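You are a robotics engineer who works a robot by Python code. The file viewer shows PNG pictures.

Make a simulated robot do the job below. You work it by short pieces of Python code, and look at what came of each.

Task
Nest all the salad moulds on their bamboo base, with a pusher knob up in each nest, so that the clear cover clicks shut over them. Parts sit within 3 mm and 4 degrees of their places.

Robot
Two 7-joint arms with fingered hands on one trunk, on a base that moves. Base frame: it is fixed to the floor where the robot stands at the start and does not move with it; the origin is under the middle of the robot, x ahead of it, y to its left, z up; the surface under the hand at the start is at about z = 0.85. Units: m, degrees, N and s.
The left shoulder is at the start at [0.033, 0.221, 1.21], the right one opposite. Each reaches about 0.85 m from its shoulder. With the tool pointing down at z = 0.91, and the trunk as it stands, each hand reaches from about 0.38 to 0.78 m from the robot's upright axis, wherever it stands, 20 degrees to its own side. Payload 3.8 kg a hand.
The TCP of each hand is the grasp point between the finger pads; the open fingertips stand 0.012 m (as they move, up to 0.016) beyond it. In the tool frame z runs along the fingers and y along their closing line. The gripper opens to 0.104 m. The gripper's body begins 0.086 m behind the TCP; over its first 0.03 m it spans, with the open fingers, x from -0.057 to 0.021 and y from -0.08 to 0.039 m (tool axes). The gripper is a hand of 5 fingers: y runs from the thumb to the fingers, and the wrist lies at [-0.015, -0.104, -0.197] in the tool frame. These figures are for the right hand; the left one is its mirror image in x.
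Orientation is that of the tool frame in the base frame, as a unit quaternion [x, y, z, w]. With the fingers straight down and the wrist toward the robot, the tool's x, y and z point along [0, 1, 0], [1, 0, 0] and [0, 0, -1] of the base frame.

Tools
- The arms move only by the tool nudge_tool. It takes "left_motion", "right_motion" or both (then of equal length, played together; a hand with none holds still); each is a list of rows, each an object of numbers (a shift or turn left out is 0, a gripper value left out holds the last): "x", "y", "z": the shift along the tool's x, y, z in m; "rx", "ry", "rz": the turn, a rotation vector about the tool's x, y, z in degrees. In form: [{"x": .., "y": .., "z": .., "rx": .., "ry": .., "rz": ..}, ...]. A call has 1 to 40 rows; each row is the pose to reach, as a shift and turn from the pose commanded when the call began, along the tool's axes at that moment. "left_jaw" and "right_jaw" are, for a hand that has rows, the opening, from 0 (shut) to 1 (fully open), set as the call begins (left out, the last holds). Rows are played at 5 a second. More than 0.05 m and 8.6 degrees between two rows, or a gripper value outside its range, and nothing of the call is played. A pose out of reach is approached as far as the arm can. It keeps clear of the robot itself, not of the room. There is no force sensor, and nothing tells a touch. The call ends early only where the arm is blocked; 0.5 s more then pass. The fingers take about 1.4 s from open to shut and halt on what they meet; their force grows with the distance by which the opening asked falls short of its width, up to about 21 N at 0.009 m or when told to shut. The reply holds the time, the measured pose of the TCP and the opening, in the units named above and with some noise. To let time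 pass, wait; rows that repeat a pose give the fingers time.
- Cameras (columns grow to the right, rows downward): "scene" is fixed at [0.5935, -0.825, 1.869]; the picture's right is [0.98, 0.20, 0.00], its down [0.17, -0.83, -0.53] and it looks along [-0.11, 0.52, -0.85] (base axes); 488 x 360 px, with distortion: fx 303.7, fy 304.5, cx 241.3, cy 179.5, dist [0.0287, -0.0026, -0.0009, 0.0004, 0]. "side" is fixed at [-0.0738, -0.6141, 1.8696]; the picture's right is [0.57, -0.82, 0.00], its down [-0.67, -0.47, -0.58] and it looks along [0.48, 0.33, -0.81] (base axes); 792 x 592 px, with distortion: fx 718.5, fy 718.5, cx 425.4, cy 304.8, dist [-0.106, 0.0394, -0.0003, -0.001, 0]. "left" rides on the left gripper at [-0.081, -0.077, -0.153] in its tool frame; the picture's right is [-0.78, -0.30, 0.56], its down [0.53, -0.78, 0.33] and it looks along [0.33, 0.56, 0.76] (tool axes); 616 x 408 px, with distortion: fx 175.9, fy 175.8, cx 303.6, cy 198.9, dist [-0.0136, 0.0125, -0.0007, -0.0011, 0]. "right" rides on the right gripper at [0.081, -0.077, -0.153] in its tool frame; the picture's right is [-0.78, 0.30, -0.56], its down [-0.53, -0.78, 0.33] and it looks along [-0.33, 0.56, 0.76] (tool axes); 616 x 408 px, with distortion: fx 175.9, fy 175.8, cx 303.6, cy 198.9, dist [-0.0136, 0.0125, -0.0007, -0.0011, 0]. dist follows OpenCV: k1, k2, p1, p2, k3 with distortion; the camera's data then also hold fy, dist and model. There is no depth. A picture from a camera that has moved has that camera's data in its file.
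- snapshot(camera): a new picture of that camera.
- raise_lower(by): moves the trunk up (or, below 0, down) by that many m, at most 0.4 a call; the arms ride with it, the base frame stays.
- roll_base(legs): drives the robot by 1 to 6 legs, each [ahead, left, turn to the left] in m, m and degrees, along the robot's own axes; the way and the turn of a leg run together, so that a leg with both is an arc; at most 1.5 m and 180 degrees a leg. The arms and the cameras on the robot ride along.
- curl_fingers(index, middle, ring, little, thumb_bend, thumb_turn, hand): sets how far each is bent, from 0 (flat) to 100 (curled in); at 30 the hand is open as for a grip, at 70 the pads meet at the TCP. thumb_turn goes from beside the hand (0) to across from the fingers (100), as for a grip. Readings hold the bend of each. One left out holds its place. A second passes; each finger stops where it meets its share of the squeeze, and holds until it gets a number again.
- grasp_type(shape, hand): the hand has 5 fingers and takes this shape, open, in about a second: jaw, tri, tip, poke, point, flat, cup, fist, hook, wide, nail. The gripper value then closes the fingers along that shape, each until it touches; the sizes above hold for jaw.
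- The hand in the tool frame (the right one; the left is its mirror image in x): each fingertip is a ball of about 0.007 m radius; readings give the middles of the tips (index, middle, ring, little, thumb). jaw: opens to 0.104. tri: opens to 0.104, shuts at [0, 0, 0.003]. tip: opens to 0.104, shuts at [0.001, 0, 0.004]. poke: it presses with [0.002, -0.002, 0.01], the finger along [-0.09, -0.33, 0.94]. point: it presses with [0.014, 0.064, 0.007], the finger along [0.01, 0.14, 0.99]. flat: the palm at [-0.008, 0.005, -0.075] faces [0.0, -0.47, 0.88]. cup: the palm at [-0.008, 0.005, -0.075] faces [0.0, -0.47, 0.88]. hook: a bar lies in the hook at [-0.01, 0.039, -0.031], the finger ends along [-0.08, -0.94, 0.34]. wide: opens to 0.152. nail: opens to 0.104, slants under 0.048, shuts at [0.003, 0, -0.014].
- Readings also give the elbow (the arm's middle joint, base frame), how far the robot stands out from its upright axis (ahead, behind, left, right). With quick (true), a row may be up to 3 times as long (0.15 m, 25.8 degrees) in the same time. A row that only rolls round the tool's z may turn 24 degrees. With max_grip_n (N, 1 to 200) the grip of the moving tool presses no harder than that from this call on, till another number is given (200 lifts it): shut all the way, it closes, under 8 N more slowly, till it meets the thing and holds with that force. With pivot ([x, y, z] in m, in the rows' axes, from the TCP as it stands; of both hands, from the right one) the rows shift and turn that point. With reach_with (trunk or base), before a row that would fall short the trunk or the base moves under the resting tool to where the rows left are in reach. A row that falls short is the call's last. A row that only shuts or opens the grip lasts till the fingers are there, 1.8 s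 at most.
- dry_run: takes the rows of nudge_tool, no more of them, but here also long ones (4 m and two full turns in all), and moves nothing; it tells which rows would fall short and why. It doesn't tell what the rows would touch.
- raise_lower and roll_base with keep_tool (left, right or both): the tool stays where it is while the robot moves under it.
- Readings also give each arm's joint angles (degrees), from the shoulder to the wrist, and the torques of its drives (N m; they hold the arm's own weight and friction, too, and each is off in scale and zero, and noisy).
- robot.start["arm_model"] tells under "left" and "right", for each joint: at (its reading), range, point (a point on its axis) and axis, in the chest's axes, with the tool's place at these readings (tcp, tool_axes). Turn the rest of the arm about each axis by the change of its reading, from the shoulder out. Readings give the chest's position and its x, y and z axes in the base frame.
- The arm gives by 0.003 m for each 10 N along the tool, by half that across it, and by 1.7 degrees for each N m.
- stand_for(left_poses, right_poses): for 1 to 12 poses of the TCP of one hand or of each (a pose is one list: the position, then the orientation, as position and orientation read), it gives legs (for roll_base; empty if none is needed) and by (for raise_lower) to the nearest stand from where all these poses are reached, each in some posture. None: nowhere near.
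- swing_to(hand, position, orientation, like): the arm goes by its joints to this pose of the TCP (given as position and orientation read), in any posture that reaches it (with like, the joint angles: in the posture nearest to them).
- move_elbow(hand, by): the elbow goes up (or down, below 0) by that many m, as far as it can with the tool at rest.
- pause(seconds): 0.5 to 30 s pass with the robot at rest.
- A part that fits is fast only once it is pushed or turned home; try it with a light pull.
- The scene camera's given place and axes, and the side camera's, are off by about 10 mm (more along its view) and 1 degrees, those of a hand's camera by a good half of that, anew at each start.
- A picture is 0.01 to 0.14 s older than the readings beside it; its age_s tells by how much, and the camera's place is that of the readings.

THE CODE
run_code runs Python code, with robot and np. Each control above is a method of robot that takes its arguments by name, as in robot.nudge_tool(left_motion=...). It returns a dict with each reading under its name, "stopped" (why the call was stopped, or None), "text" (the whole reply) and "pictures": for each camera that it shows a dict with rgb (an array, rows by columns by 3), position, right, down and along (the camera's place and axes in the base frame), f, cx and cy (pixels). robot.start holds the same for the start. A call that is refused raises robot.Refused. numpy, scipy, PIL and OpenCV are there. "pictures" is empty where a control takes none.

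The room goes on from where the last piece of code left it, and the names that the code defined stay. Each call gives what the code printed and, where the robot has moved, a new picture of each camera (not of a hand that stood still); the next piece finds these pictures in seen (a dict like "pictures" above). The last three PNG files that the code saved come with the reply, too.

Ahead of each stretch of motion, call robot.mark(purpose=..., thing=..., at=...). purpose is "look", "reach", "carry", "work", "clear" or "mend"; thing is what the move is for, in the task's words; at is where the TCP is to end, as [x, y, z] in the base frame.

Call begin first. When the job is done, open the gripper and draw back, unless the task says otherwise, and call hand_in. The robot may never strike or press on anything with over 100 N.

Request:
begin()

```text
The code runs in /workdir/runs/start0.
time: 0.0
left_position: [0.5234, 0.2281, 1.0822]
left_orientation: [0.707, 0.707, -0.001, 0.0]
left_width: 0.1034
left_shape: jaw
left_bend: [30.0, 30.0, 30.0, 30.0, 30.0, 97.0]
left_fingertips: [[-0.0058, 0.0582, 0.0033], [0.0103, 0.0589, 0.004], [0.0277, 0.0601, 0.0002], [0.043, 0.057, -0.0187], [0.0003, -0.0591, 0.002]]
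left_joint angles: [43.6, 6.1, 0.3, 113.1, 6.8, -115.1, 2.4]
left_joint torques: [13.22, 2.03, 0.41, 4.74, -0.1, 0.41, 0.07]
left_elbow: [0.238, 0.2519, 0.9993]
right_position: [0.5106, -0.168, 1.1655]
right_orientation: [0.708, 0.707, 0.001, 0.0]
right_width: 0.1039
right_shape: jaw
right_bend: [30.0, 30.0, 30.0, 30.0, 30.0, 97.0]
right_fingertips: [[0.0058, 0.0584, 0.0023], [-0.0114, 0.0598, 0.004], [-0.0274, 0.0588, 0.0002], [-0.042, 0.0566, -0.0189], [0.0002, -0.0584, 0.0018]]
right_joint angles: [84.6, 46.4, -51.7, 110.1, -118.6, 100.4, -129.6]
right_joint torques: [12.48, 0.74, 6.03, 0.21, -0.55, -0.61, 0.02]
right_elbow: [0.2527, -0.4152, 1.1914]
trunk travel left (down, up): [-0.284, 0.172]
robot x, y, heading: [-0.0025, 0.0006, 0.1]
stands out: [0.599, 0.316, 0.307, 0.495]
chest position: [-0.0071, -0.0005, 1.2134]
chest axes: [[0.9968, 0.0, -0.0794], [0.0, 1.0, 0.0], [0.0794, 0.0, 0.9968]]
at 0 s; pictures: scene, right, left, side
```

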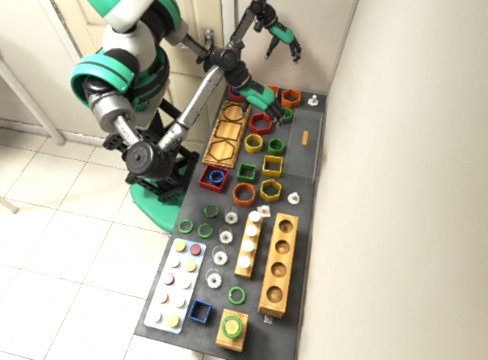

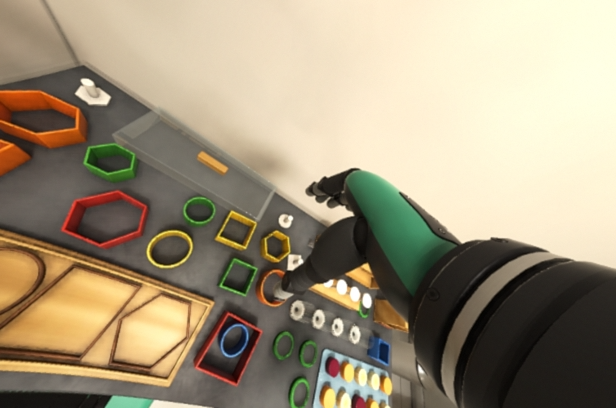

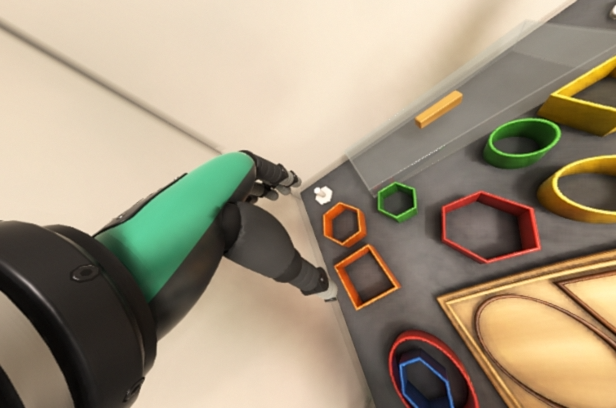

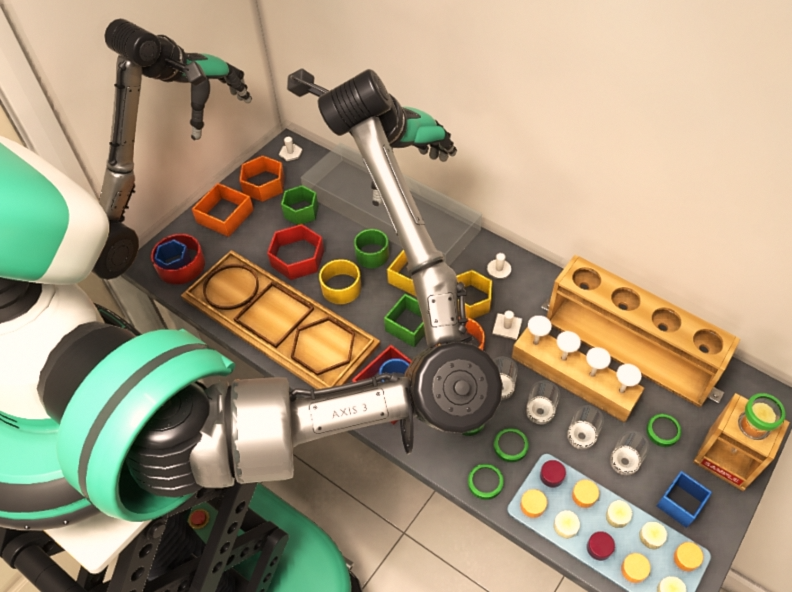

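```python
import numpy as np, cv2, os, json
from PIL import Image
print(os.getcwd())
S=robot.start
print(S.keys())
for k,v in S['pictures'].items():
    print(k,{kk:(vv if kk!='rgb' else vv.shape) for kk,vv in v.items()})
print(json.dumps(S['arm_model'],default=lambda o:np.array(o).tolist()))
def up(rgb,box,s,name):
    x0,y0,x1,y1=box
    im=cv2.resize(rgb[y0:y1,x0:x1],None,fx=s,fy=s,interpolation=cv2.INTER_CUBIC)
    Image.fromarray(im).save(name)
P=S['pictures']
up(P['side']['rgb'],(120,110,540,420),3,'a.png')
up(P['scene']['rgb'],(130,70,340,360),4,'b.png')
up(P['right']['rgb'],(0,50,420,408),3,'c.png')
```

```text
/workdir/runs/start0
dict_keys(['stopped', 'text', 'time', 'left_position', 'left_orientation', 'left_width', 'left_shape', 'left_bend', 'left_fingertips', 'left_joint angles', 'left_joint torques', 'left_elbow', 'right_position', 'right_orientation', 'right_width', 'right_shape', 'right_bend', 'right_fingertips', 'right_joint angles', 'right_joint torques', 'right_elbow', 'trunk travel left (down, up)', 'robot x, y, heading', 'stands out', 'chest position', 'chest axes', 'pictures', 'arm_model'])
scene {'position': array([ 0.5935, -0.825 ,  1.869 ]), 'right': array([0.9793, 0.2024, 0.    ]), 'down': array([ 0.1716, -0.8304, -0.5302]), 'along': array([-0.1073,  0.5192, -0.8479]), 'f': 303.7, 'cx': 241.3, 'cy': 179.5, 'fy': 304.5, 'dist': array([ 0.0287, -0.0026, -0.0009,  0.0004,  0.    ]), 'model': 'radial', 'age_s': 0.062, 'rgb': (360, 488, 3)}
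right {'position': array([ 0.4338, -0.0862,  1.319 ]), 'right': array([ 0.2964, -0.7762,  0.5566]), 'down': array([-0.7765, -0.535 , -0.3326]), 'along': array([ 0.5559, -0.3336, -0.7613]), 'f': 175.9, 'cx': 303.6, 'cy': 198.9, 'fy': 175.8, 'dist': array([-0.0136,  0.0125, -0.0007, -0.0011,  0.    ]), 'model': 'radial', 'age_s': 0.013, 'rgb': (408, 616, 3)}
left {'position': array([0.4469, 0.1478, 1.234 ]), 'right': array([-0.2972, -0.7759, -0.5564]), 'down': array([-0.7772,  0.5351, -0.331 ]), 'along': array([ 0.5546,  0.3341, -0.7621]), 'f': 175.9, 'cx': 303.6, 'cy': 198.9, 'fy': 175.8, 'dist': array([-0.0136,  0.0125, -0.0007, -0.0011,  0.    ]), 'model': 'radial', 'age_s': 0.04, 'rgb': (408, 616, 3)}
side {'position': array([-0.0738, -0.6141,  1.8696]), 'right': array([ 0.573 , -0.8196,  0.    ]), 'down': array([-0.6655, -0.4653, -0.5836]), 'along': array([ 0.4783,  0.3344, -0.8121]), 'f': 718.5, 'cx': 425.4, 'cy': 304.8, 'fy': 718.5, 'dist': array([-0.106 ,  0.0394, -0.0003, -0.001 ,  0.    ]), 'model': 'radial', 'age_s': 0.088, 'rgb': (592, 792, 3)}
{"left": {"at": [43.61, 6.14, 0.31, 113.08, 6.78, -115.11, 2.35], "range": [[-66.0, 170.0], [-23.0, 147.0], [-147.0, 147.0], [2.0, 144.0], [-164.0, 164.0], [-115.0, 115.0], [-172.0, 172.0]], "point": [[0.0397, 0.1521, 0.0002], [0.0397, 0.2211, 0.0002], [0.0998, 0.2305, -0.0628], [0.2614, 0.2525, -0.1895], [0.3301, 0.2516, -0.1048], [0.4185, 0.2434, 0.0997], [0.455, 0.2434, 0.0585]], "axis": [[0.0, -1.0, 0.0], [0.7239, 0.0, 0.6899], [-0.686, -0.107, 0.7197], [0.0777, -0.9942, -0.0737], [-0.3966, 0.037, -0.9172], [-0.0307, -0.9992, -0.027], [-0.6624, 0.0001, 0.7491]], "slides": [false, false, false, false, false, false, false], "tcp": [0.5381, 0.2283, -0.0887], "tool_axes": [[0.0, 1.0, -0.0002], [0.9969, 0.0, 0.0782], [0.0782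, -0.0002, -0.9969]]}, "right": {"at": [84.64, 46.36, -51.74, 110.12, -118.57, 100.42, -129.61], "range": [[-66.0, 170.0], [-23.0, 147.0], [-147.0, 147.0], [2.0, 144.0], [-164.0, 164.0], [-115.0, 115.0], [-172.0, 172.0]], "point": [[0.0397, -0.1521, 0.0002], [0.0397, -0.2211, 0.0002], [0.0999, -0.2845, -0.0054], [0.2588, -0.4164, -0.0019], [0.3208, -0.3515, 0.0599], [0.3987, -0.1825, 0.1829], [0.4352, -0.1825, 0.1417]], "axis": [[0.0, -1.0, 0.0], [-0.0932, 0.0, -0.9956], [0.6871, -0.7237, -0.0643], [-0.373, -0.4273, 0.8236], [0.3492, 0.7577, 0.5513], [-0.5766, 0.6375, -0.511], [0.6633, 0.0, -0.7483]], "slides": [false, false, false, false, false, false, false], "tcp": [0.5185, -0.1675, -0.0054], "tool_axes": [[-0.0001, 1.0, -0.0001], [0.9968, 0.0001, 0.0794], [0.0794, -0.0001, -0.9968]]}}
at 0 s; pictures: a.png, b.png, c.png
```

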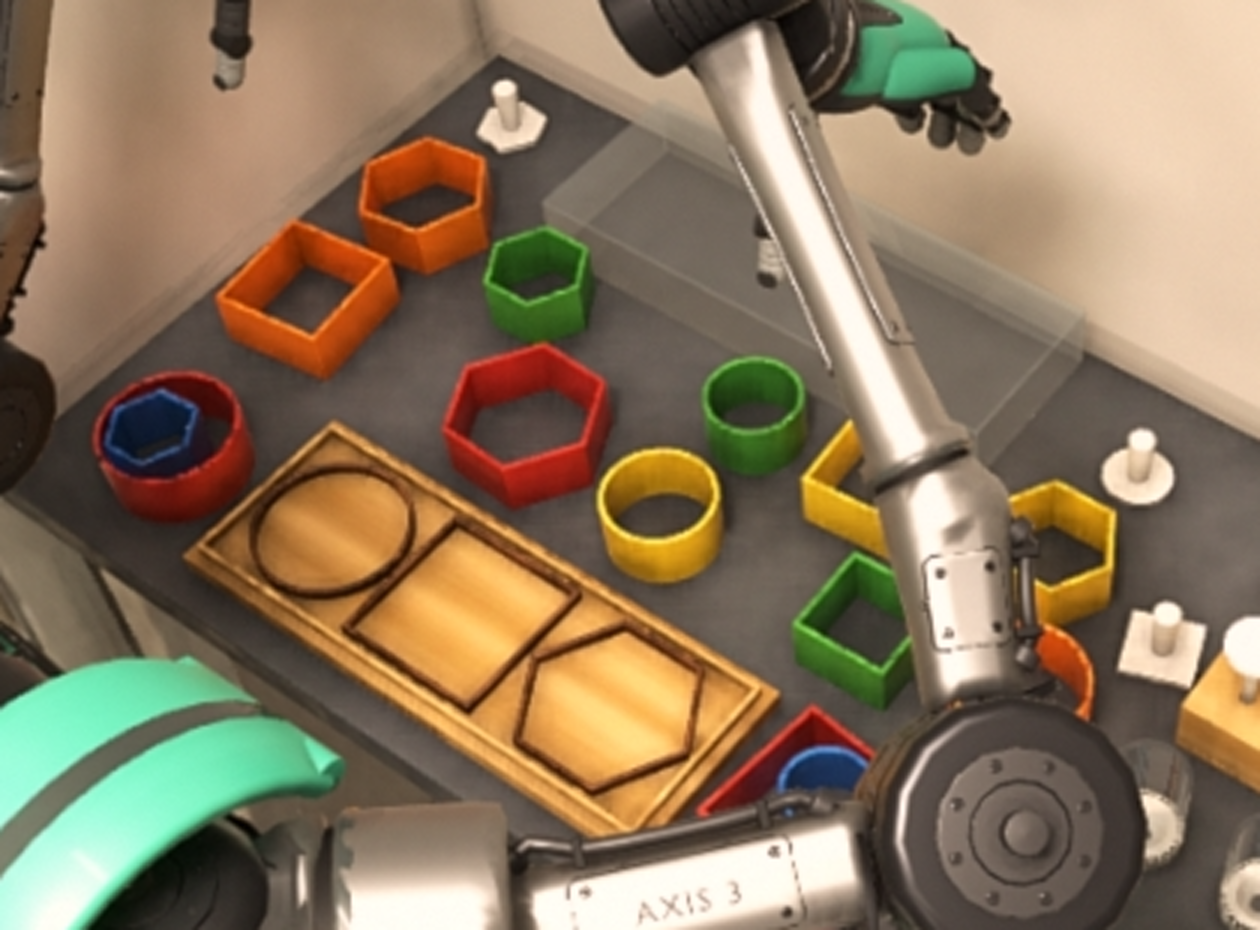

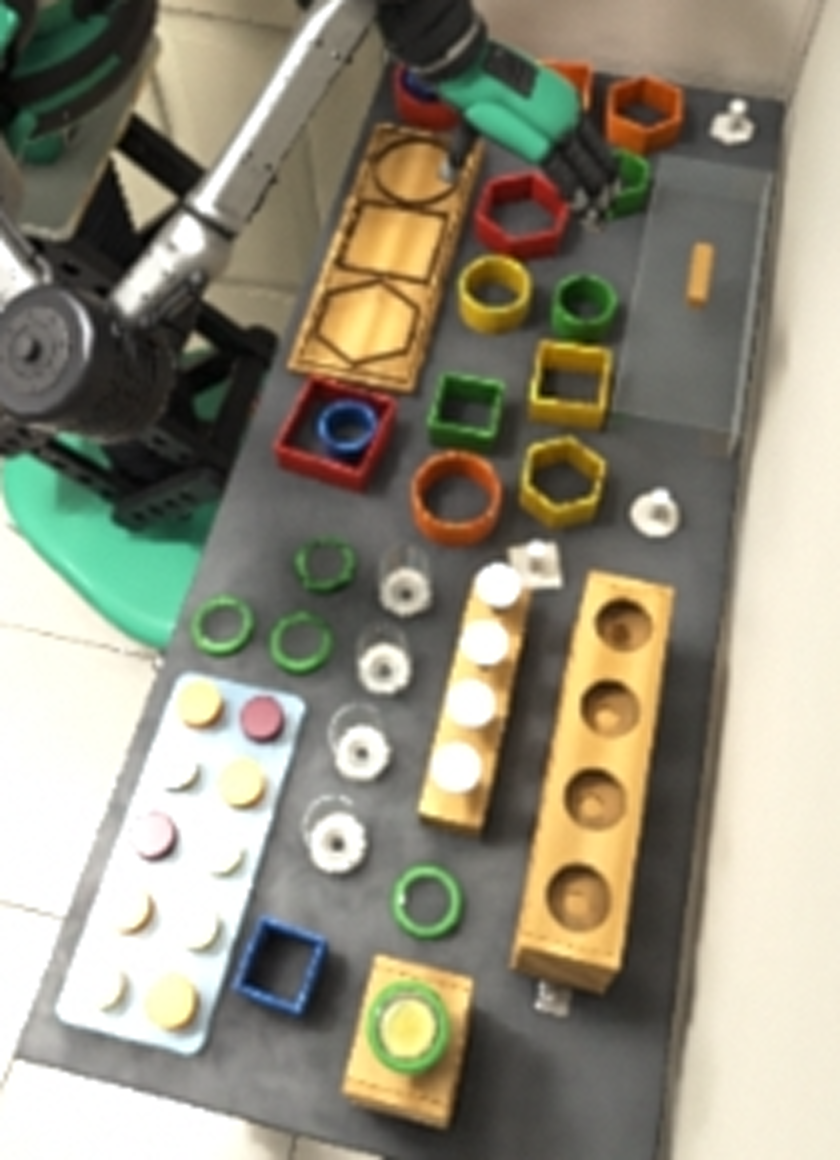

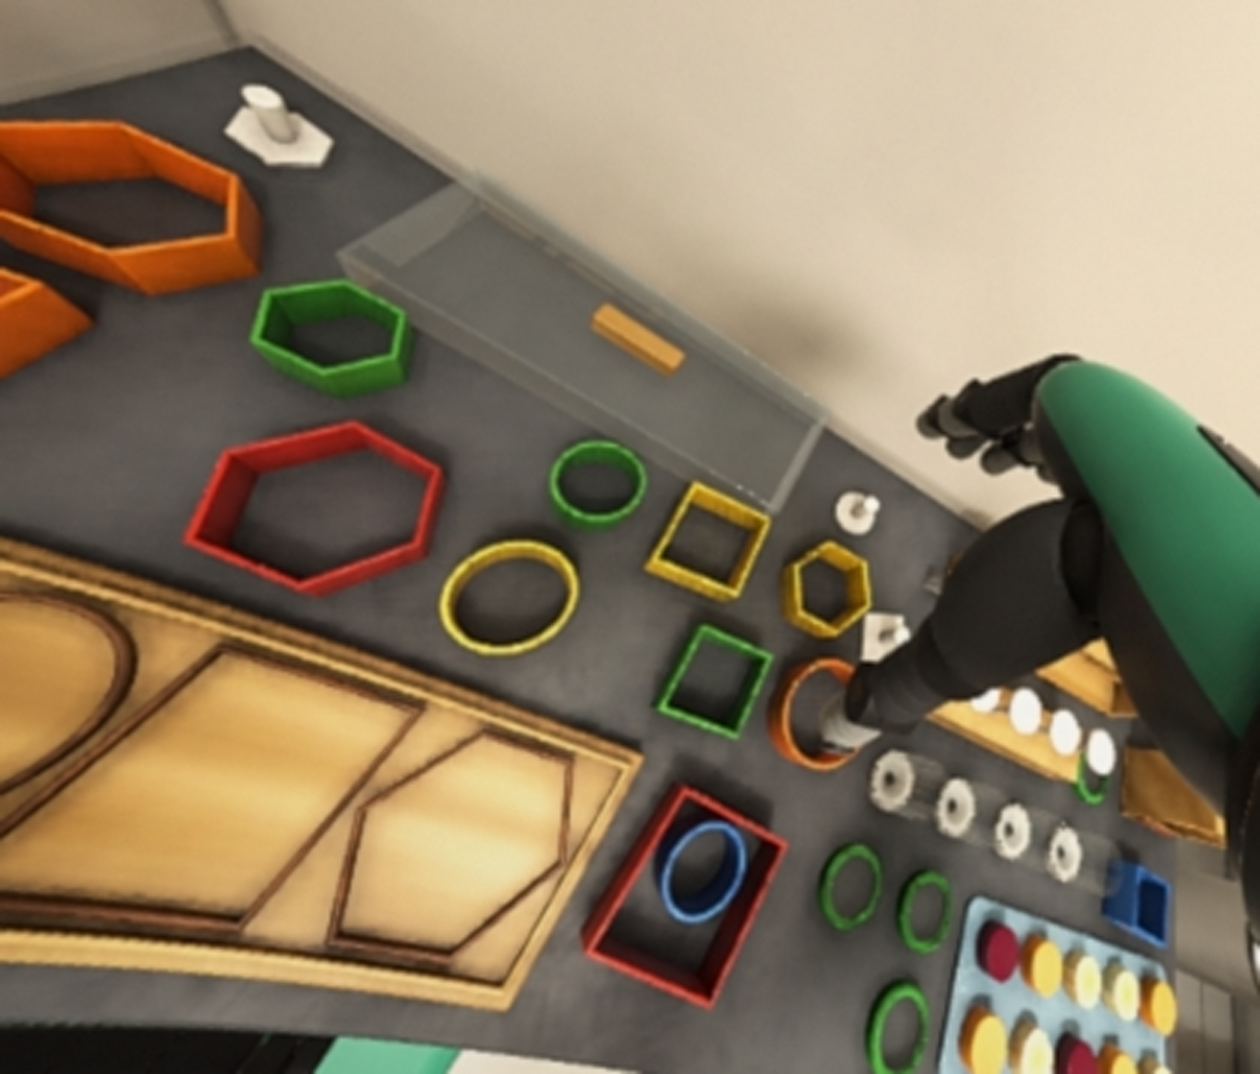

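```python
import time,datetime
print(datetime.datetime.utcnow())
def snap(cam,n=6):
    ims=[];ps=[]
    for i in range(n):
        r=robot.snapshot(camera=cam)
        p=r['pictures'][cam]; ims.append(p['rgb'].astype(np.float32)); ps.append(p)
    q=dict(ps[-1]); q['rgb']=np.clip(np.mean(ims,0)+0.5,0,255).astype(np.uint8)
    for k in ['position','right','down','along']:
        q[k]=np.mean([p[k] for p in ps],0)
    q['sd']=float(np.std(ims,0).mean()); q['psd']=np.std([p['position'] for p in ps],0)
    q['reading']={k:v for k,v in r.items() if k not in('pictures',)}
    return q
V0={c:snap(c,8) for c in ['side','scene','left','right']}
for c in V0: print(c,V0[c]['sd'],V0[c]['psd'],V0[c]['position'])
print(V0['right']['reading'])
up(V0['left']['rgb'],(280,0,616,408),3,'a.png')
up(V0['side']['rgb'],(140,220,400,410),5,'b.png')
up(V0['side']['rgb'],(440,220,792,592),3,'c.png')
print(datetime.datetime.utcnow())
```

```text
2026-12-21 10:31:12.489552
side 0.6828755140304565 [1.38777878e-17 0.00000000e+00 0.00000000e+00] [-0.0738 -0.6141  1.8696]
scene 0.6973565220832825 [0.00000000e+00 1.11022302e-16 0.00000000e+00] [ 0.5935 -0.825   1.869 ]
left 4.91259241104126 [5.55111512e-17 2.77555756e-17 0.00000000e+00] [0.4469 0.1478 1.234 ]
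right 5.798234939575195 [5.55111512e-17 0.00000000e+00 0.00000000e+00] [ 0.4338 -0.0862  1.319 ]
{'stopped': None, 'text': 'taken', 'taken': ''}
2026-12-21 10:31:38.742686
at 0 s; pictures: a.png, b.png, c.png
```

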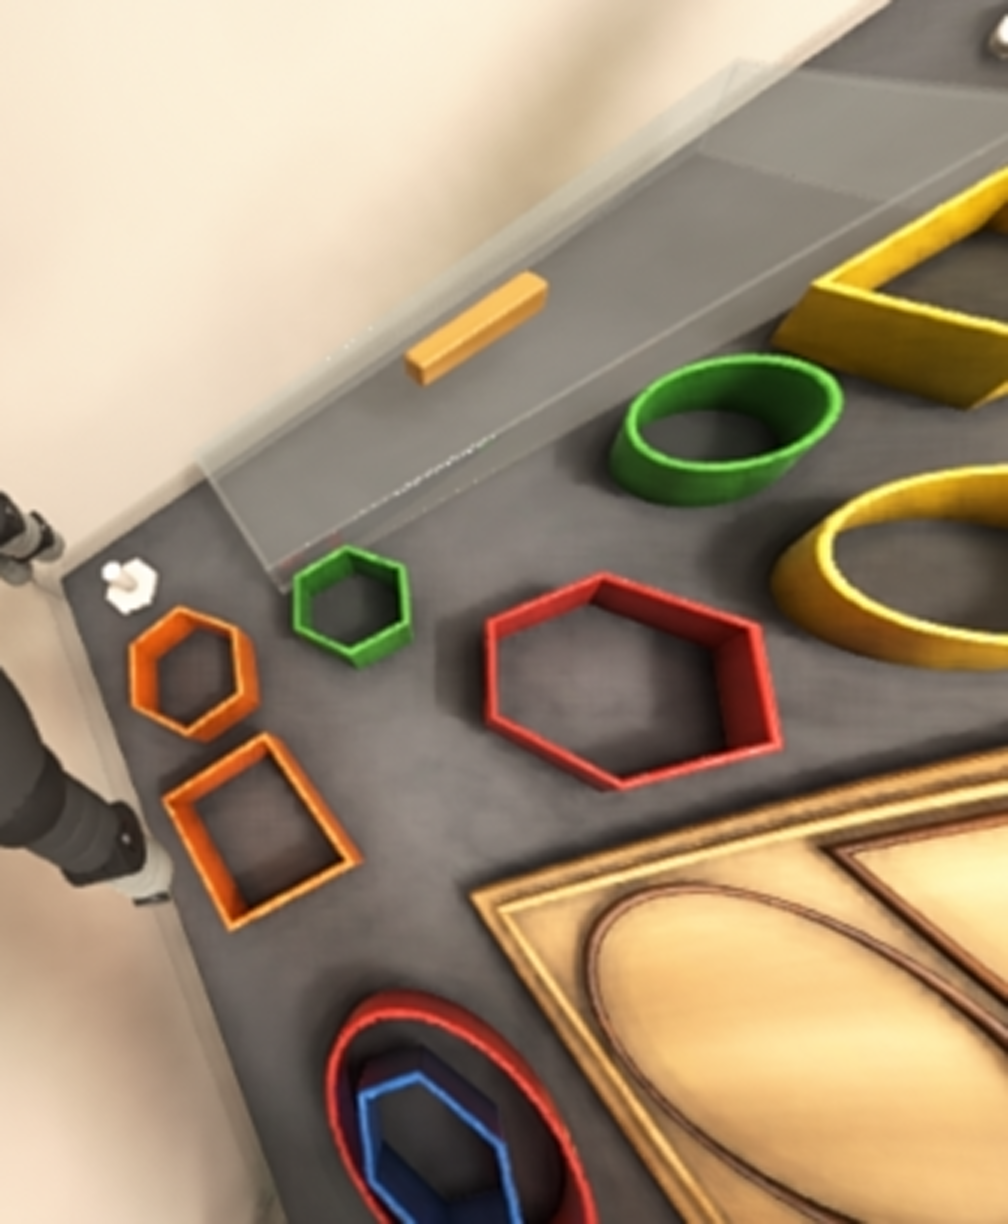

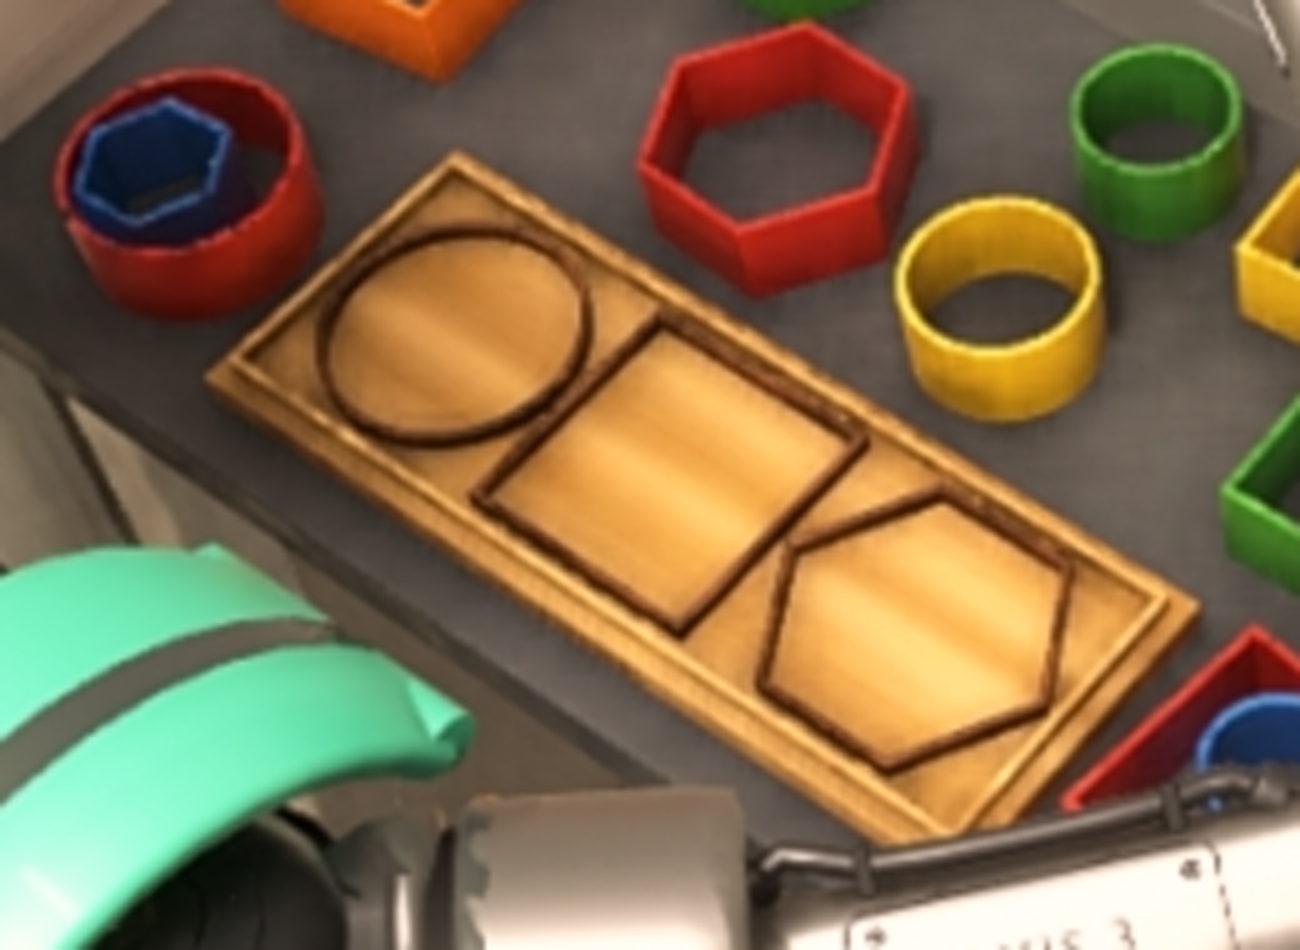

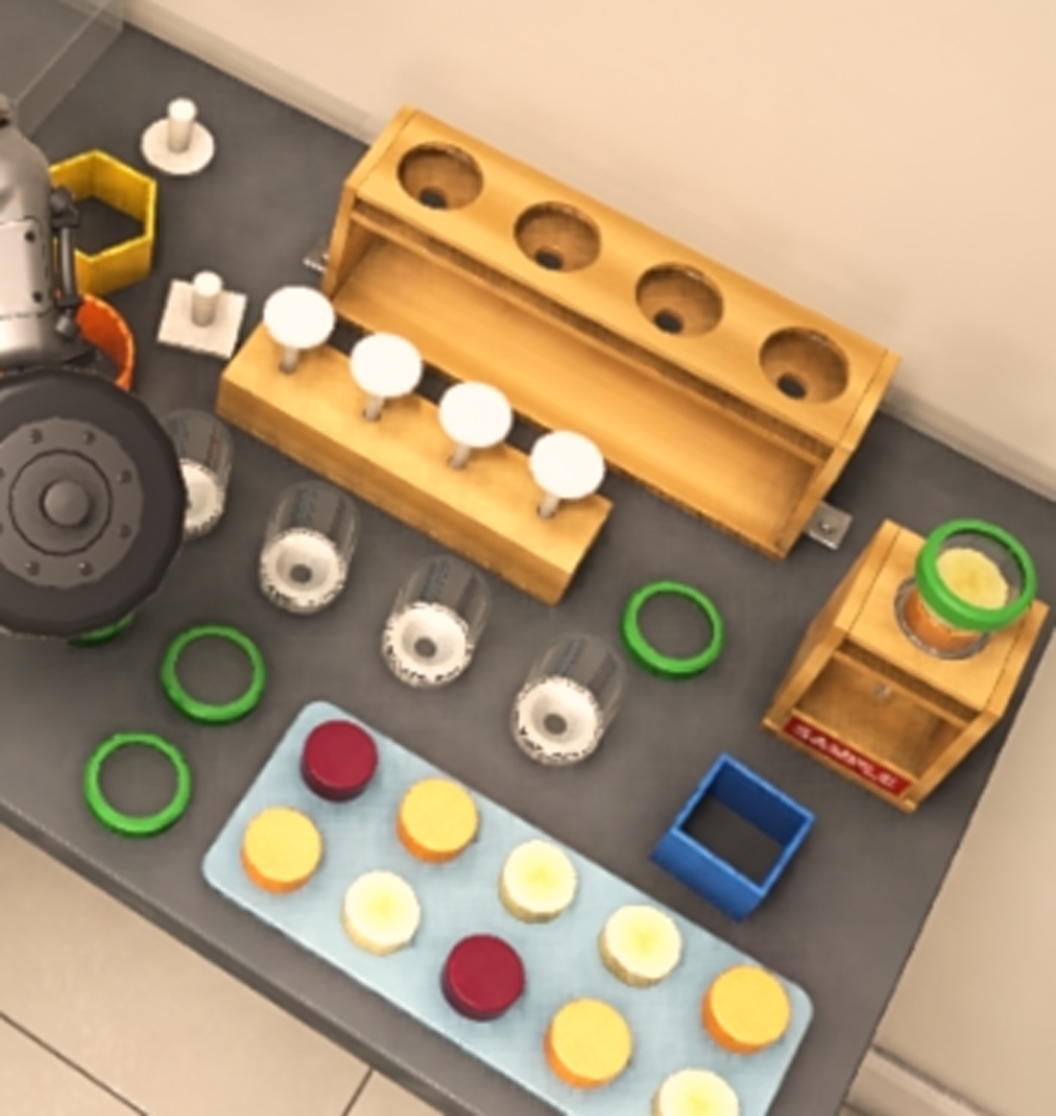

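```python
lib=r'''
import numpy as np, cv2
from PIL import Image
from scipy.spatial.transform import Rotation as Rot
from scipy.optimize import least_squares
from scipy import ndimage as ndi
def up(rgb,box,s,name=None):
    x0,y0,x1,y1=box
    im=cv2.resize(rgb[y0:y1,x0:x1],None,fx=s,fy=s,interpolation=cv2.INTER_CUBIC)
    if name: Image.fromarray(im).save(name)
    return im
def camR(p):
    M=np.array([p['right'],p['down'],p['along']]).T
    U,_,Vt=np.linalg.svd(M); return U@Vt
class Cam:
    def __init__(s,p,d=None):
        s.p=p; s.R=camR(p); s.t=np.array(p['position'],float); s.rgb=p['rgb']
        s.fx=p['f']; s.fy=p['fy']; s.cx=p['cx']; s.cy=p['cy']; s.k=np.array(p['dist'],float)
        if d is not None: s.apply(d)
    def apply(s,d):
        s.t=s.t+s.R@np.asarray(d[:3]); s.R=s.R@Rot.from_rotvec(d[3:6]).as_matrix()
    def mod(s,d):
        c=Cam.__new__(Cam); c.__dict__.update(s.__dict__); c.apply(d); return c
    def proj(s,X):
        X=np.asarray(X,float); Y=(X-s.t)@s.R
        z=np.maximum(Y[...,2],1e-3)
        x=Y[...,0]/z; y=Y[...,1]/z; r2=x*x+y*y; k1,k2,p1,p2,k3=s.k
        f=1+k1*r2+k2*r2*r2+k3*r2**3
        xd=x*f+2*p1*x*y+p2*(r2+2*x*x); yd=y*f+p1*(r2+2*y*y)+2*p2*x*y
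        return np.stack([s.fx*xd+s.cx,s.fy*yd+s.cy],-1)
    def ray(s,uv):
        uv=np.asarray(uv,float); xd=(uv[...,0]-s.cx)/s.fx; yd=(uv[...,1]-s.cy)/s.fy
        x=xd.copy(); y=yd.copy(); k1,k2,p1,p2,k3=s.k
        for i in range(30):
            r2=x*x+y*y; f=1+k1*r2+k2*r2*r2+k3*r2**3
            x=0.5*x+0.5*(xd-2*p1*x*y-p2*(r2+2*x*x))/f; y=0.5*y+0.5*(yd-p1*(r2+2*y*y)-2*p2*x*y)/f
        d=np.stack([x,y,np.ones_like(x)],-1)@s.R.T
        return d/np.linalg.norm(d,axis=-1,keepdims=True)
    def onz(s,uv,z):
        d=s.ray(uv); k=(z-s.t[2])/d[...,2]; return s.t+d*k[...,None]
def tri(obs):
    A=np.zeros((3,3)); b=np.zeros(3)
    for c,uv in obs:
        d=c.ray(np.array(uv,float)); M=np.eye(3)-np.outer(d,d); A+=M; b+=M@c.t
    X=np.linalg.solve(A,b)
    return X,[c.proj(X)-uv for c,uv in obs]
def ortho(c,box,z,res=0.0005,name=None):
    # top view: picture up = +x, picture left = +y
    x0,x1,y0,y1=box
    xs=np.arange(x1,x0,-res); ys=np.arange(y1,y0,-res)
    X=np.stack(np.broadcast_arrays(xs[:,None],ys[None,:],z),-1)
    uv=c.proj(X).astype(np.float32)
    im=cv2.remap(c.rgb,uv[...,0],uv[...,1],cv2.INTER_CUBIC)
    if name: Image.fromarray(im).save(name)
    return im
'''
open('lib.py','w').write(lib); exec(lib)
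np.set_printoptions(precision=4,suppress=True,linewidth=160)
C0={k:Cam(v) for k,v in V0.items()}
def px(u,v,off,s): return np.array([(u+0.5)/s-0.5+off[0],(v+0.5)/s-0.5+off[1]])
sd=lambda u,v:px(u,v,(120,110),3); sc=lambda u,v:px(u,v,(130,70),4); rt=lambda u,v:px(u,v,(0,50),3); lf=lambda u,v:px(u,v,(280,0),3)
pts={
'baseFL':dict(side=sd(334,422),right=None,left=lf(471,893),scene=None),
'baseFR':dict(side=sd(780,692),right=rt(643,757),scene=sc(413,388)),
'baseNR':dict(right=rt(510,1006),scene=sc(289,368)),
'baseNL':dict(side=sd(184,555),scene=sc(376,124)),
'corner':dict(side=sd(500,56),right=rt(248,46),left=lf(62,579),scene=sc(783,100)),
'hexknob':dict(side=sd(504,89),right=rt(260,96),left=lf(111,571),scene=sc(738,106)),
'rknob':dict(side=sd(1142,439),right=rt(872,503),scene=sc(661,497)),
'sknob':dict(side=sd(1167,613),right=rt(899,634),scene=sc(538,548)),
'redhex':dict(side=sd(526,406),right=rt(322,492),left=lf(618,675),scene=sc(520,204)),
'grhex':dict(side=sd(538,264),right=rt(330,322),left=lf(347,600)),
'grcir':dict(side=sd(754,393),right=rt(598,478),left=lf(730,412),scene=sc(584,299)),
'yecir':dict(side=sd(659,494),right=rt(510,595),scene=sc(495,284)),
}
for k,o in pts.items():
    X,e=tri([(C0[c],uv) for c,uv in o.items() if uv is not None]); print(k,X,np.round(e,1).tolist())
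ims=[ortho(C0[c],(0.28,0.80,-0.35,0.50),0.85,0.0007) for c in ['side','scene','right','left']]
Image.fromarray(np.vstack(ims[:2])).save('a.png');Image.fromarray(np.vstack(ims[2:])).save('b.png')
```

```text
baseFL [0.4159 0.1611 0.865 ] [[1.1, -0.2], [-0.1, 1.4]]
baseFR [ 0.417  -0.1749  0.8738] [[-1.8, -5.3], [-0.3, -1.4], [-2.0, 2.1]]
baseNR [ 0.2991 -0.1741  0.8877] [[0.4, -0.7], [-0.2, -0.1]]
baseNL [0.297  0.1822 0.861 ] [[-3.2, -6.0], [-1.0, 2.5]]
corner [0.7495 0.3242 0.8476] [[1.4, -3.2], [-1.4, -6.7], [-0.7, 1.9], [-2.7, 3.2]]
hexknob [0.6941 0.2616 0.8878] [[2.0, -3.4], [-1.5, -6.5], [-0.7, 2.2], [-2.7, 2.8]]
rknob [ 0.6699 -0.2542  0.8897] [[-1.0, -2.3], [0.1, -1.6], [-1.8, 1.5]]
sknob [ 0.5692 -0.3289  0.8899] [[-2.6, -2.6], [0.5, -1.3], [-1.5, 1.6]]
redhex [0.4805 0.0571 0.9031] [[-0.2, -6.0], [-0.8, 0.3], [-4.0, -0.5], [-2.3, 2.2]]
grhex [0.5714 0.1259 0.8929] [[0.9, -0.8], [0.4, -0.3], [0.7, 1.6]]
grcir [ 0.563  -0.0503  0.9017] [[-0.1, -3.9], [1.4, -1.2], [-5.4, 1.0], [-2.8, 1.4]]
yecir [ 0.4743 -0.0473  0.8959] [[-0.8, -4.3], [-0.4, -2.4], [-2.1, 2.0]]
at 0 s; pictures: a.png, b.png
```

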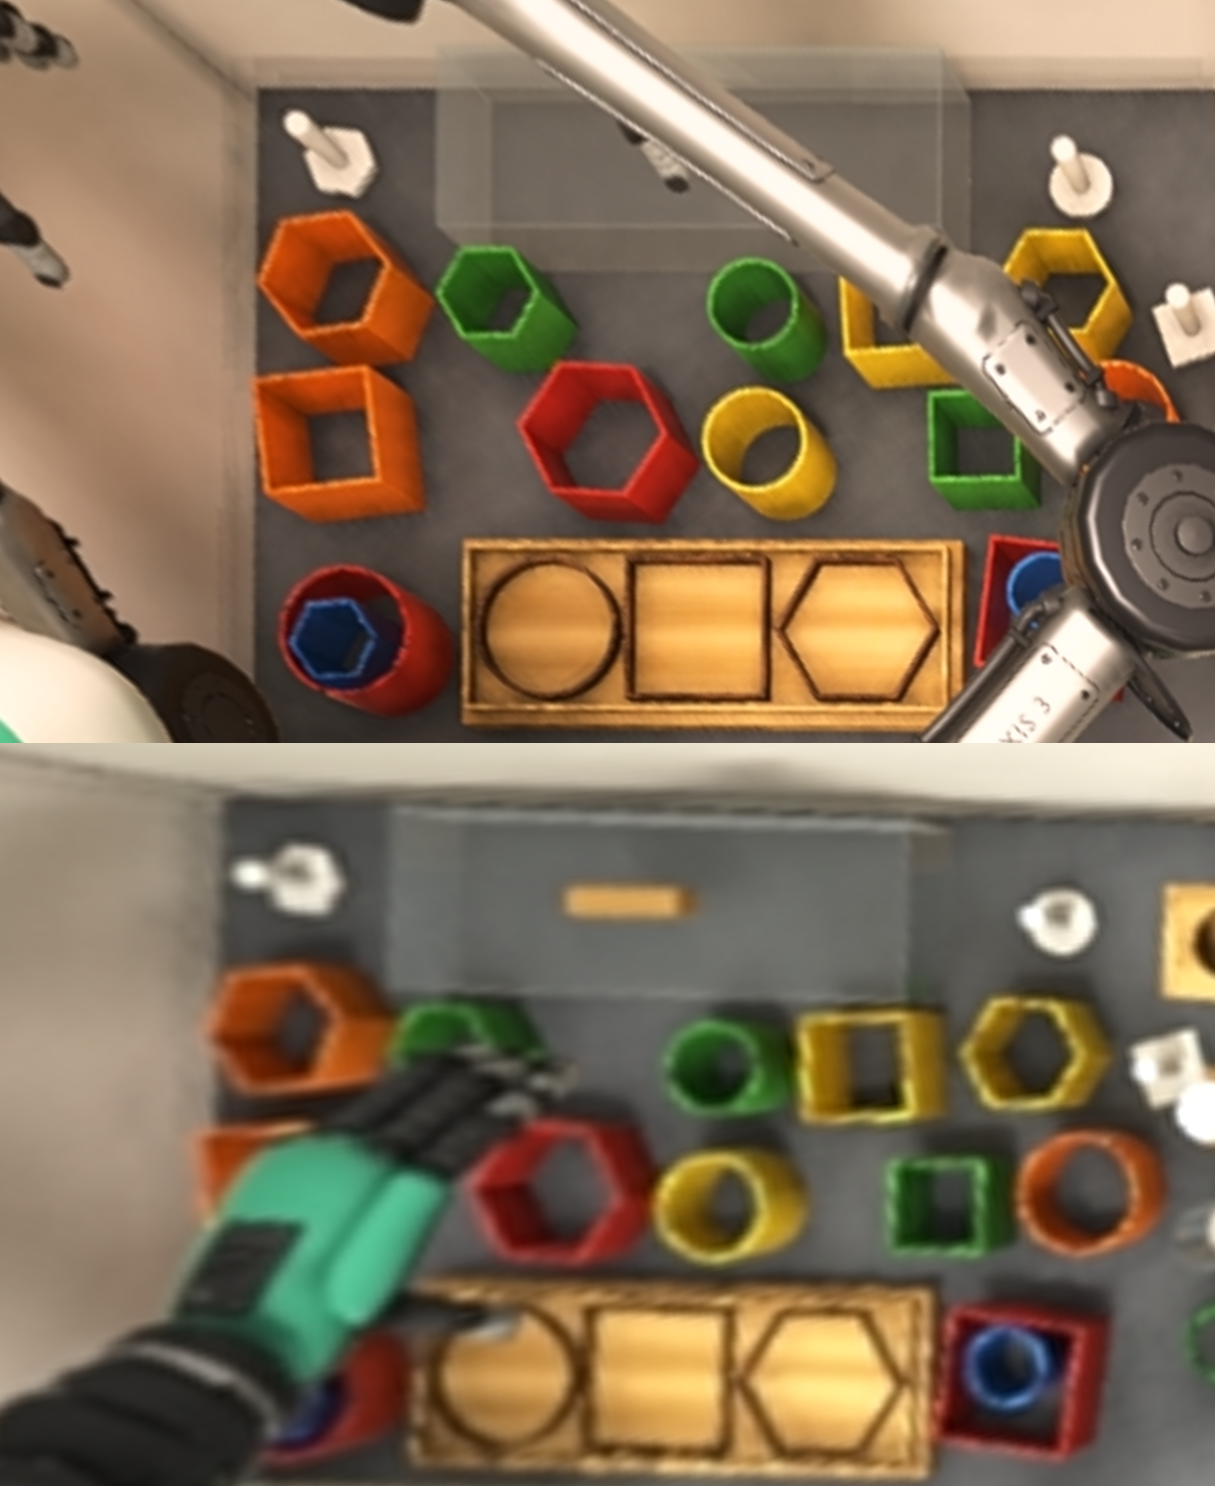

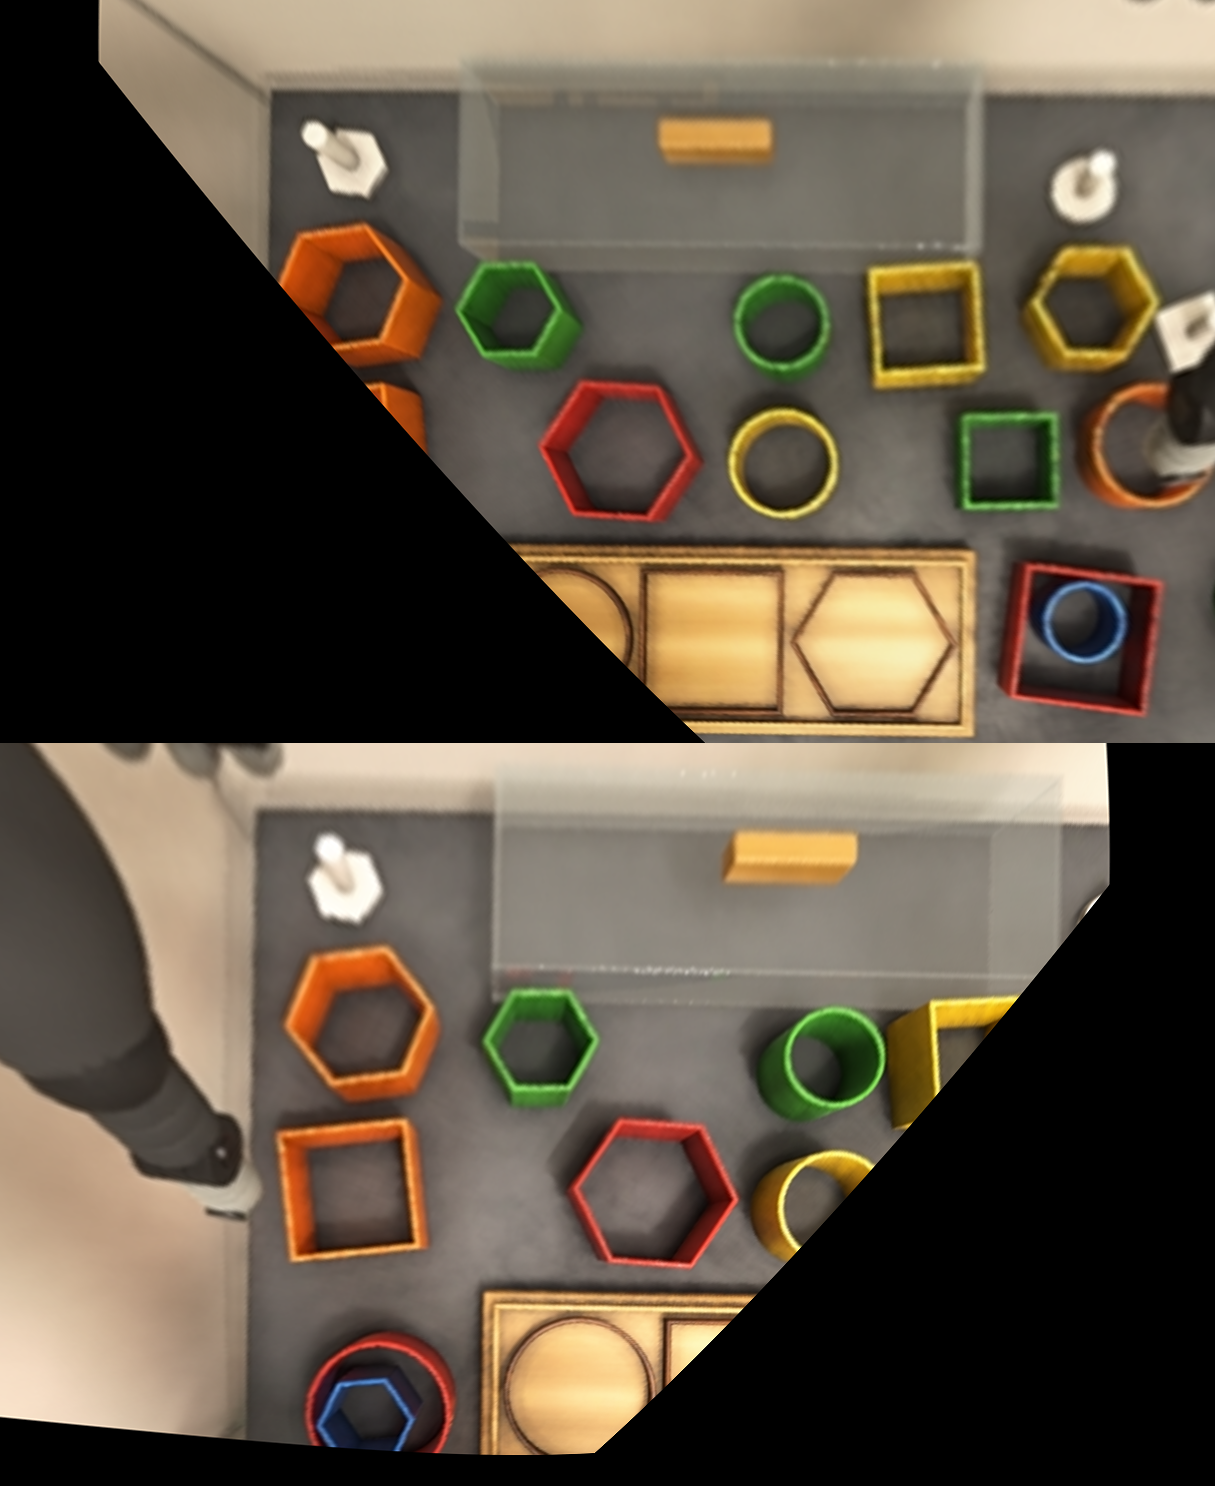

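```python
print(os.cpu_count())
pts.update({
'orhex':dict(side=sd(425,183),scene=sc(644,98),left=lf(183,668)),
'orsq':dict(side=sd(303,276),left=lf(257,829)),
'redcir':dict(side=sd(168,425)),
'blhex':dict(side=sd(152,427)),
'yesq':dict(scene=sc(571,367),right=rt(709,541)),
'grsq':dict(scene=sc(466,400),right=rt(715,686)),
'yehex':dict(scene=sc(563,470),right=rt(831,593)),
'orcir':dict(scene=sc(456,486)),
'redsq':dict(scene=sc(336,425),right=rt(686,886)),
'blcir':dict(scene=sc(348,424),right=rt(704,874)),
'blsq':dict(scene=sc(281,967),right=rt(1149,909),side=px(740,823,(440,220),3)),
})
names=list(pts); cams=list(C0)
grp=lambda k: 0 if k=='corner' else 1 if k.startswith('base') else 2 if 'knob' in k else 3
def unpack(x):
    cs={c:C0[c].mod(x[6*i:6*i+6]) for i,c in enumerate(cams)}
    zs=x[24:28]; X={k:np.array([x[28+2*i],x[29+2*i],zs[grp(k)]]) for i,k in enumerate(names)}
    return cs,X
def res(x):
    cs,X=unpack(x); r=[]
    for k,o in pts.items():
        for c,uv in o.items():
            if uv is not None: r+=list((cs[c].proj(X[k])-uv)/0.6)
    for i,c in enumerate(cams):
        s=1 if c in('side','scene') else 0.55
        r+=list(x[6*i:6*i+3]/(np.array([0.006,0.006,0.01])*s))+list(x[6*i+3:6*i+6]/(np.radians(0.7)*s))
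    r.append((x[24]-0.85)/0.005)
    return np.array(r)
x0=[0]*24+[0.85,0.86,0.89,0.89]
for k in names:
    c,uv=[(c,uv) for c,uv in pts[k].items() if uv is not None][0]
    x0+=list(C0[c].onz(uv,[0.85,0.86,0.89,0.89][grp(k)])[:2])
so=least_squares(res,np.array(x0,float),loss='soft_l1',x_scale=0.01)
cs,X0=unpack(so.x)
for i,c in enumerate(cams): print(c,so.x[6*i:6*i+3],np.degrees(so.x[6*i+3:6*i+6]))
for k in names: print(k,X0[k],[np.round(cs[c].proj(X0[k])-uv,1).tolist() for c,uv in pts[k].items() if uv is not None])
camd0={c:so.x[6*i:6*i+6].copy() for i,c in enumerate(cams)}
ims=[ortho(cs[c],(0.27,0.43,-0.20,0.20),so.x[25],0.0004) for c in ['side','right','left']]
Image.fromarray(np.vstack(ims)).save('a.png')
ims=[ortho(cs[c],(0.28,0.76,-0.40,0.35),so.x[27],0.0006) for c in ['side','right']]
Image.fromarray(np.vstack(ims)).save('b.png')
```

```text
2
side [-0.0012 -0.0015  0.0005] [0.0556 0.0747 0.4249]
scene [-0.0017  0.0033  0.0127] [-0.4131 -0.3059 -0.3031]
left [-0.0006  0.0011  0.0104] [-0.435   0.1402 -0.0454]
right [ 0.005   0.0001 -0.0052] [0.4268 0.0621 0.2374]
baseFL [0.4204 0.1642 0.8676] [[0.5, -0.5], [0.0, 0.4]]
baseFR [ 0.4166 -0.1788  0.8676] [[0.2, 0.0], [-0.4, -0.2], [-0.3, 0.6]]
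baseNR [ 0.2925 -0.1798  0.8676] [[-0.1, 0.0], [0.1, 0.3]]
baseNL [0.2944 0.167  0.8676] [[0.1, -0.0], [-0.2, -0.2]]
corner [0.7456 0.3199 0.8495] [[-0.2, 0.2], [0.2, -0.4], [0.2, 0.1], [-0.1, -0.1]]
hexknob [0.6908 0.2579 0.8893] [[0.5, -0.0], [-0.0, -0.5], [0.8, 0.3], [-0.1, -0.6]]
rknob [ 0.6694 -0.2583  0.8893] [[0.2, 0.0], [-0.6, 0.5], [0.5, -0.1]]
sknob [ 0.5693 -0.3339  0.8893] [[-0.2, -0.0], [0.1, 0.3], [0.5, 0.3]]
redhex [0.4814 0.0585 0.8927] [[-0.4, -0.4], [0.5, 2.9], [-0.2, 0.2], [0.4, 0.1]]
grhex [0.575  0.1297 0.8927] [[-0.5, -0.3], [-0.1, -0.0], [0.4, -0.6]]
grcir [ 0.565  -0.0497  0.8927] [[-0.2, 0.5], [0.1, 0.7], [-0.3, -0.4], [0.1, -0.5]]
yecir [ 0.4737 -0.0503  0.8927] [[-0.0, -0.0], [0.1, 0.0], [-0.1, -0.3]]
orhex [0.589  0.2393 0.8927] [[-0.5, -0.1], [0.3, 0.5], [0.2, -0.2]]
orsq [0.4818 0.2428 0.8927] [[0.5, 1.1], [-0.6, 0.2]]
redcir [0.3482 0.2269 0.8927] [[0.0, 0.0]]
blhex [0.3416 0.2339 0.8927] [[-0.0, 0.0]]
yesq [ 0.5639 -0.1405  0.8927] [[-0.5, 0.7], [-0.1, -0.4]]
grsq [ 0.4721 -0.1969  0.8927] [[-0.5, 0.3], [-0.1, -0.3]]
yehex [ 0.5736 -0.2535  0.8927] [[-0.8, 0.3], [-0.1, -0.4]]
orcir [ 0.4837 -0.2887  0.8927] [[0.0, 0.0]]
redsq [ 0.3616 -0.239   0.8927] [[1.0, -1.9], [0.3, 0.3]]
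blcir [ 0.37   -0.246   0.8927] [[-0.3, 0.3], [-0.1, -0.1]]
blsq [ 0.4408 -0.7087  0.8927] [[0.0, -0.5], [0.4, -0.1], [0.1, 0.1]]
at 0 s; pictures: a.png, b.png
```

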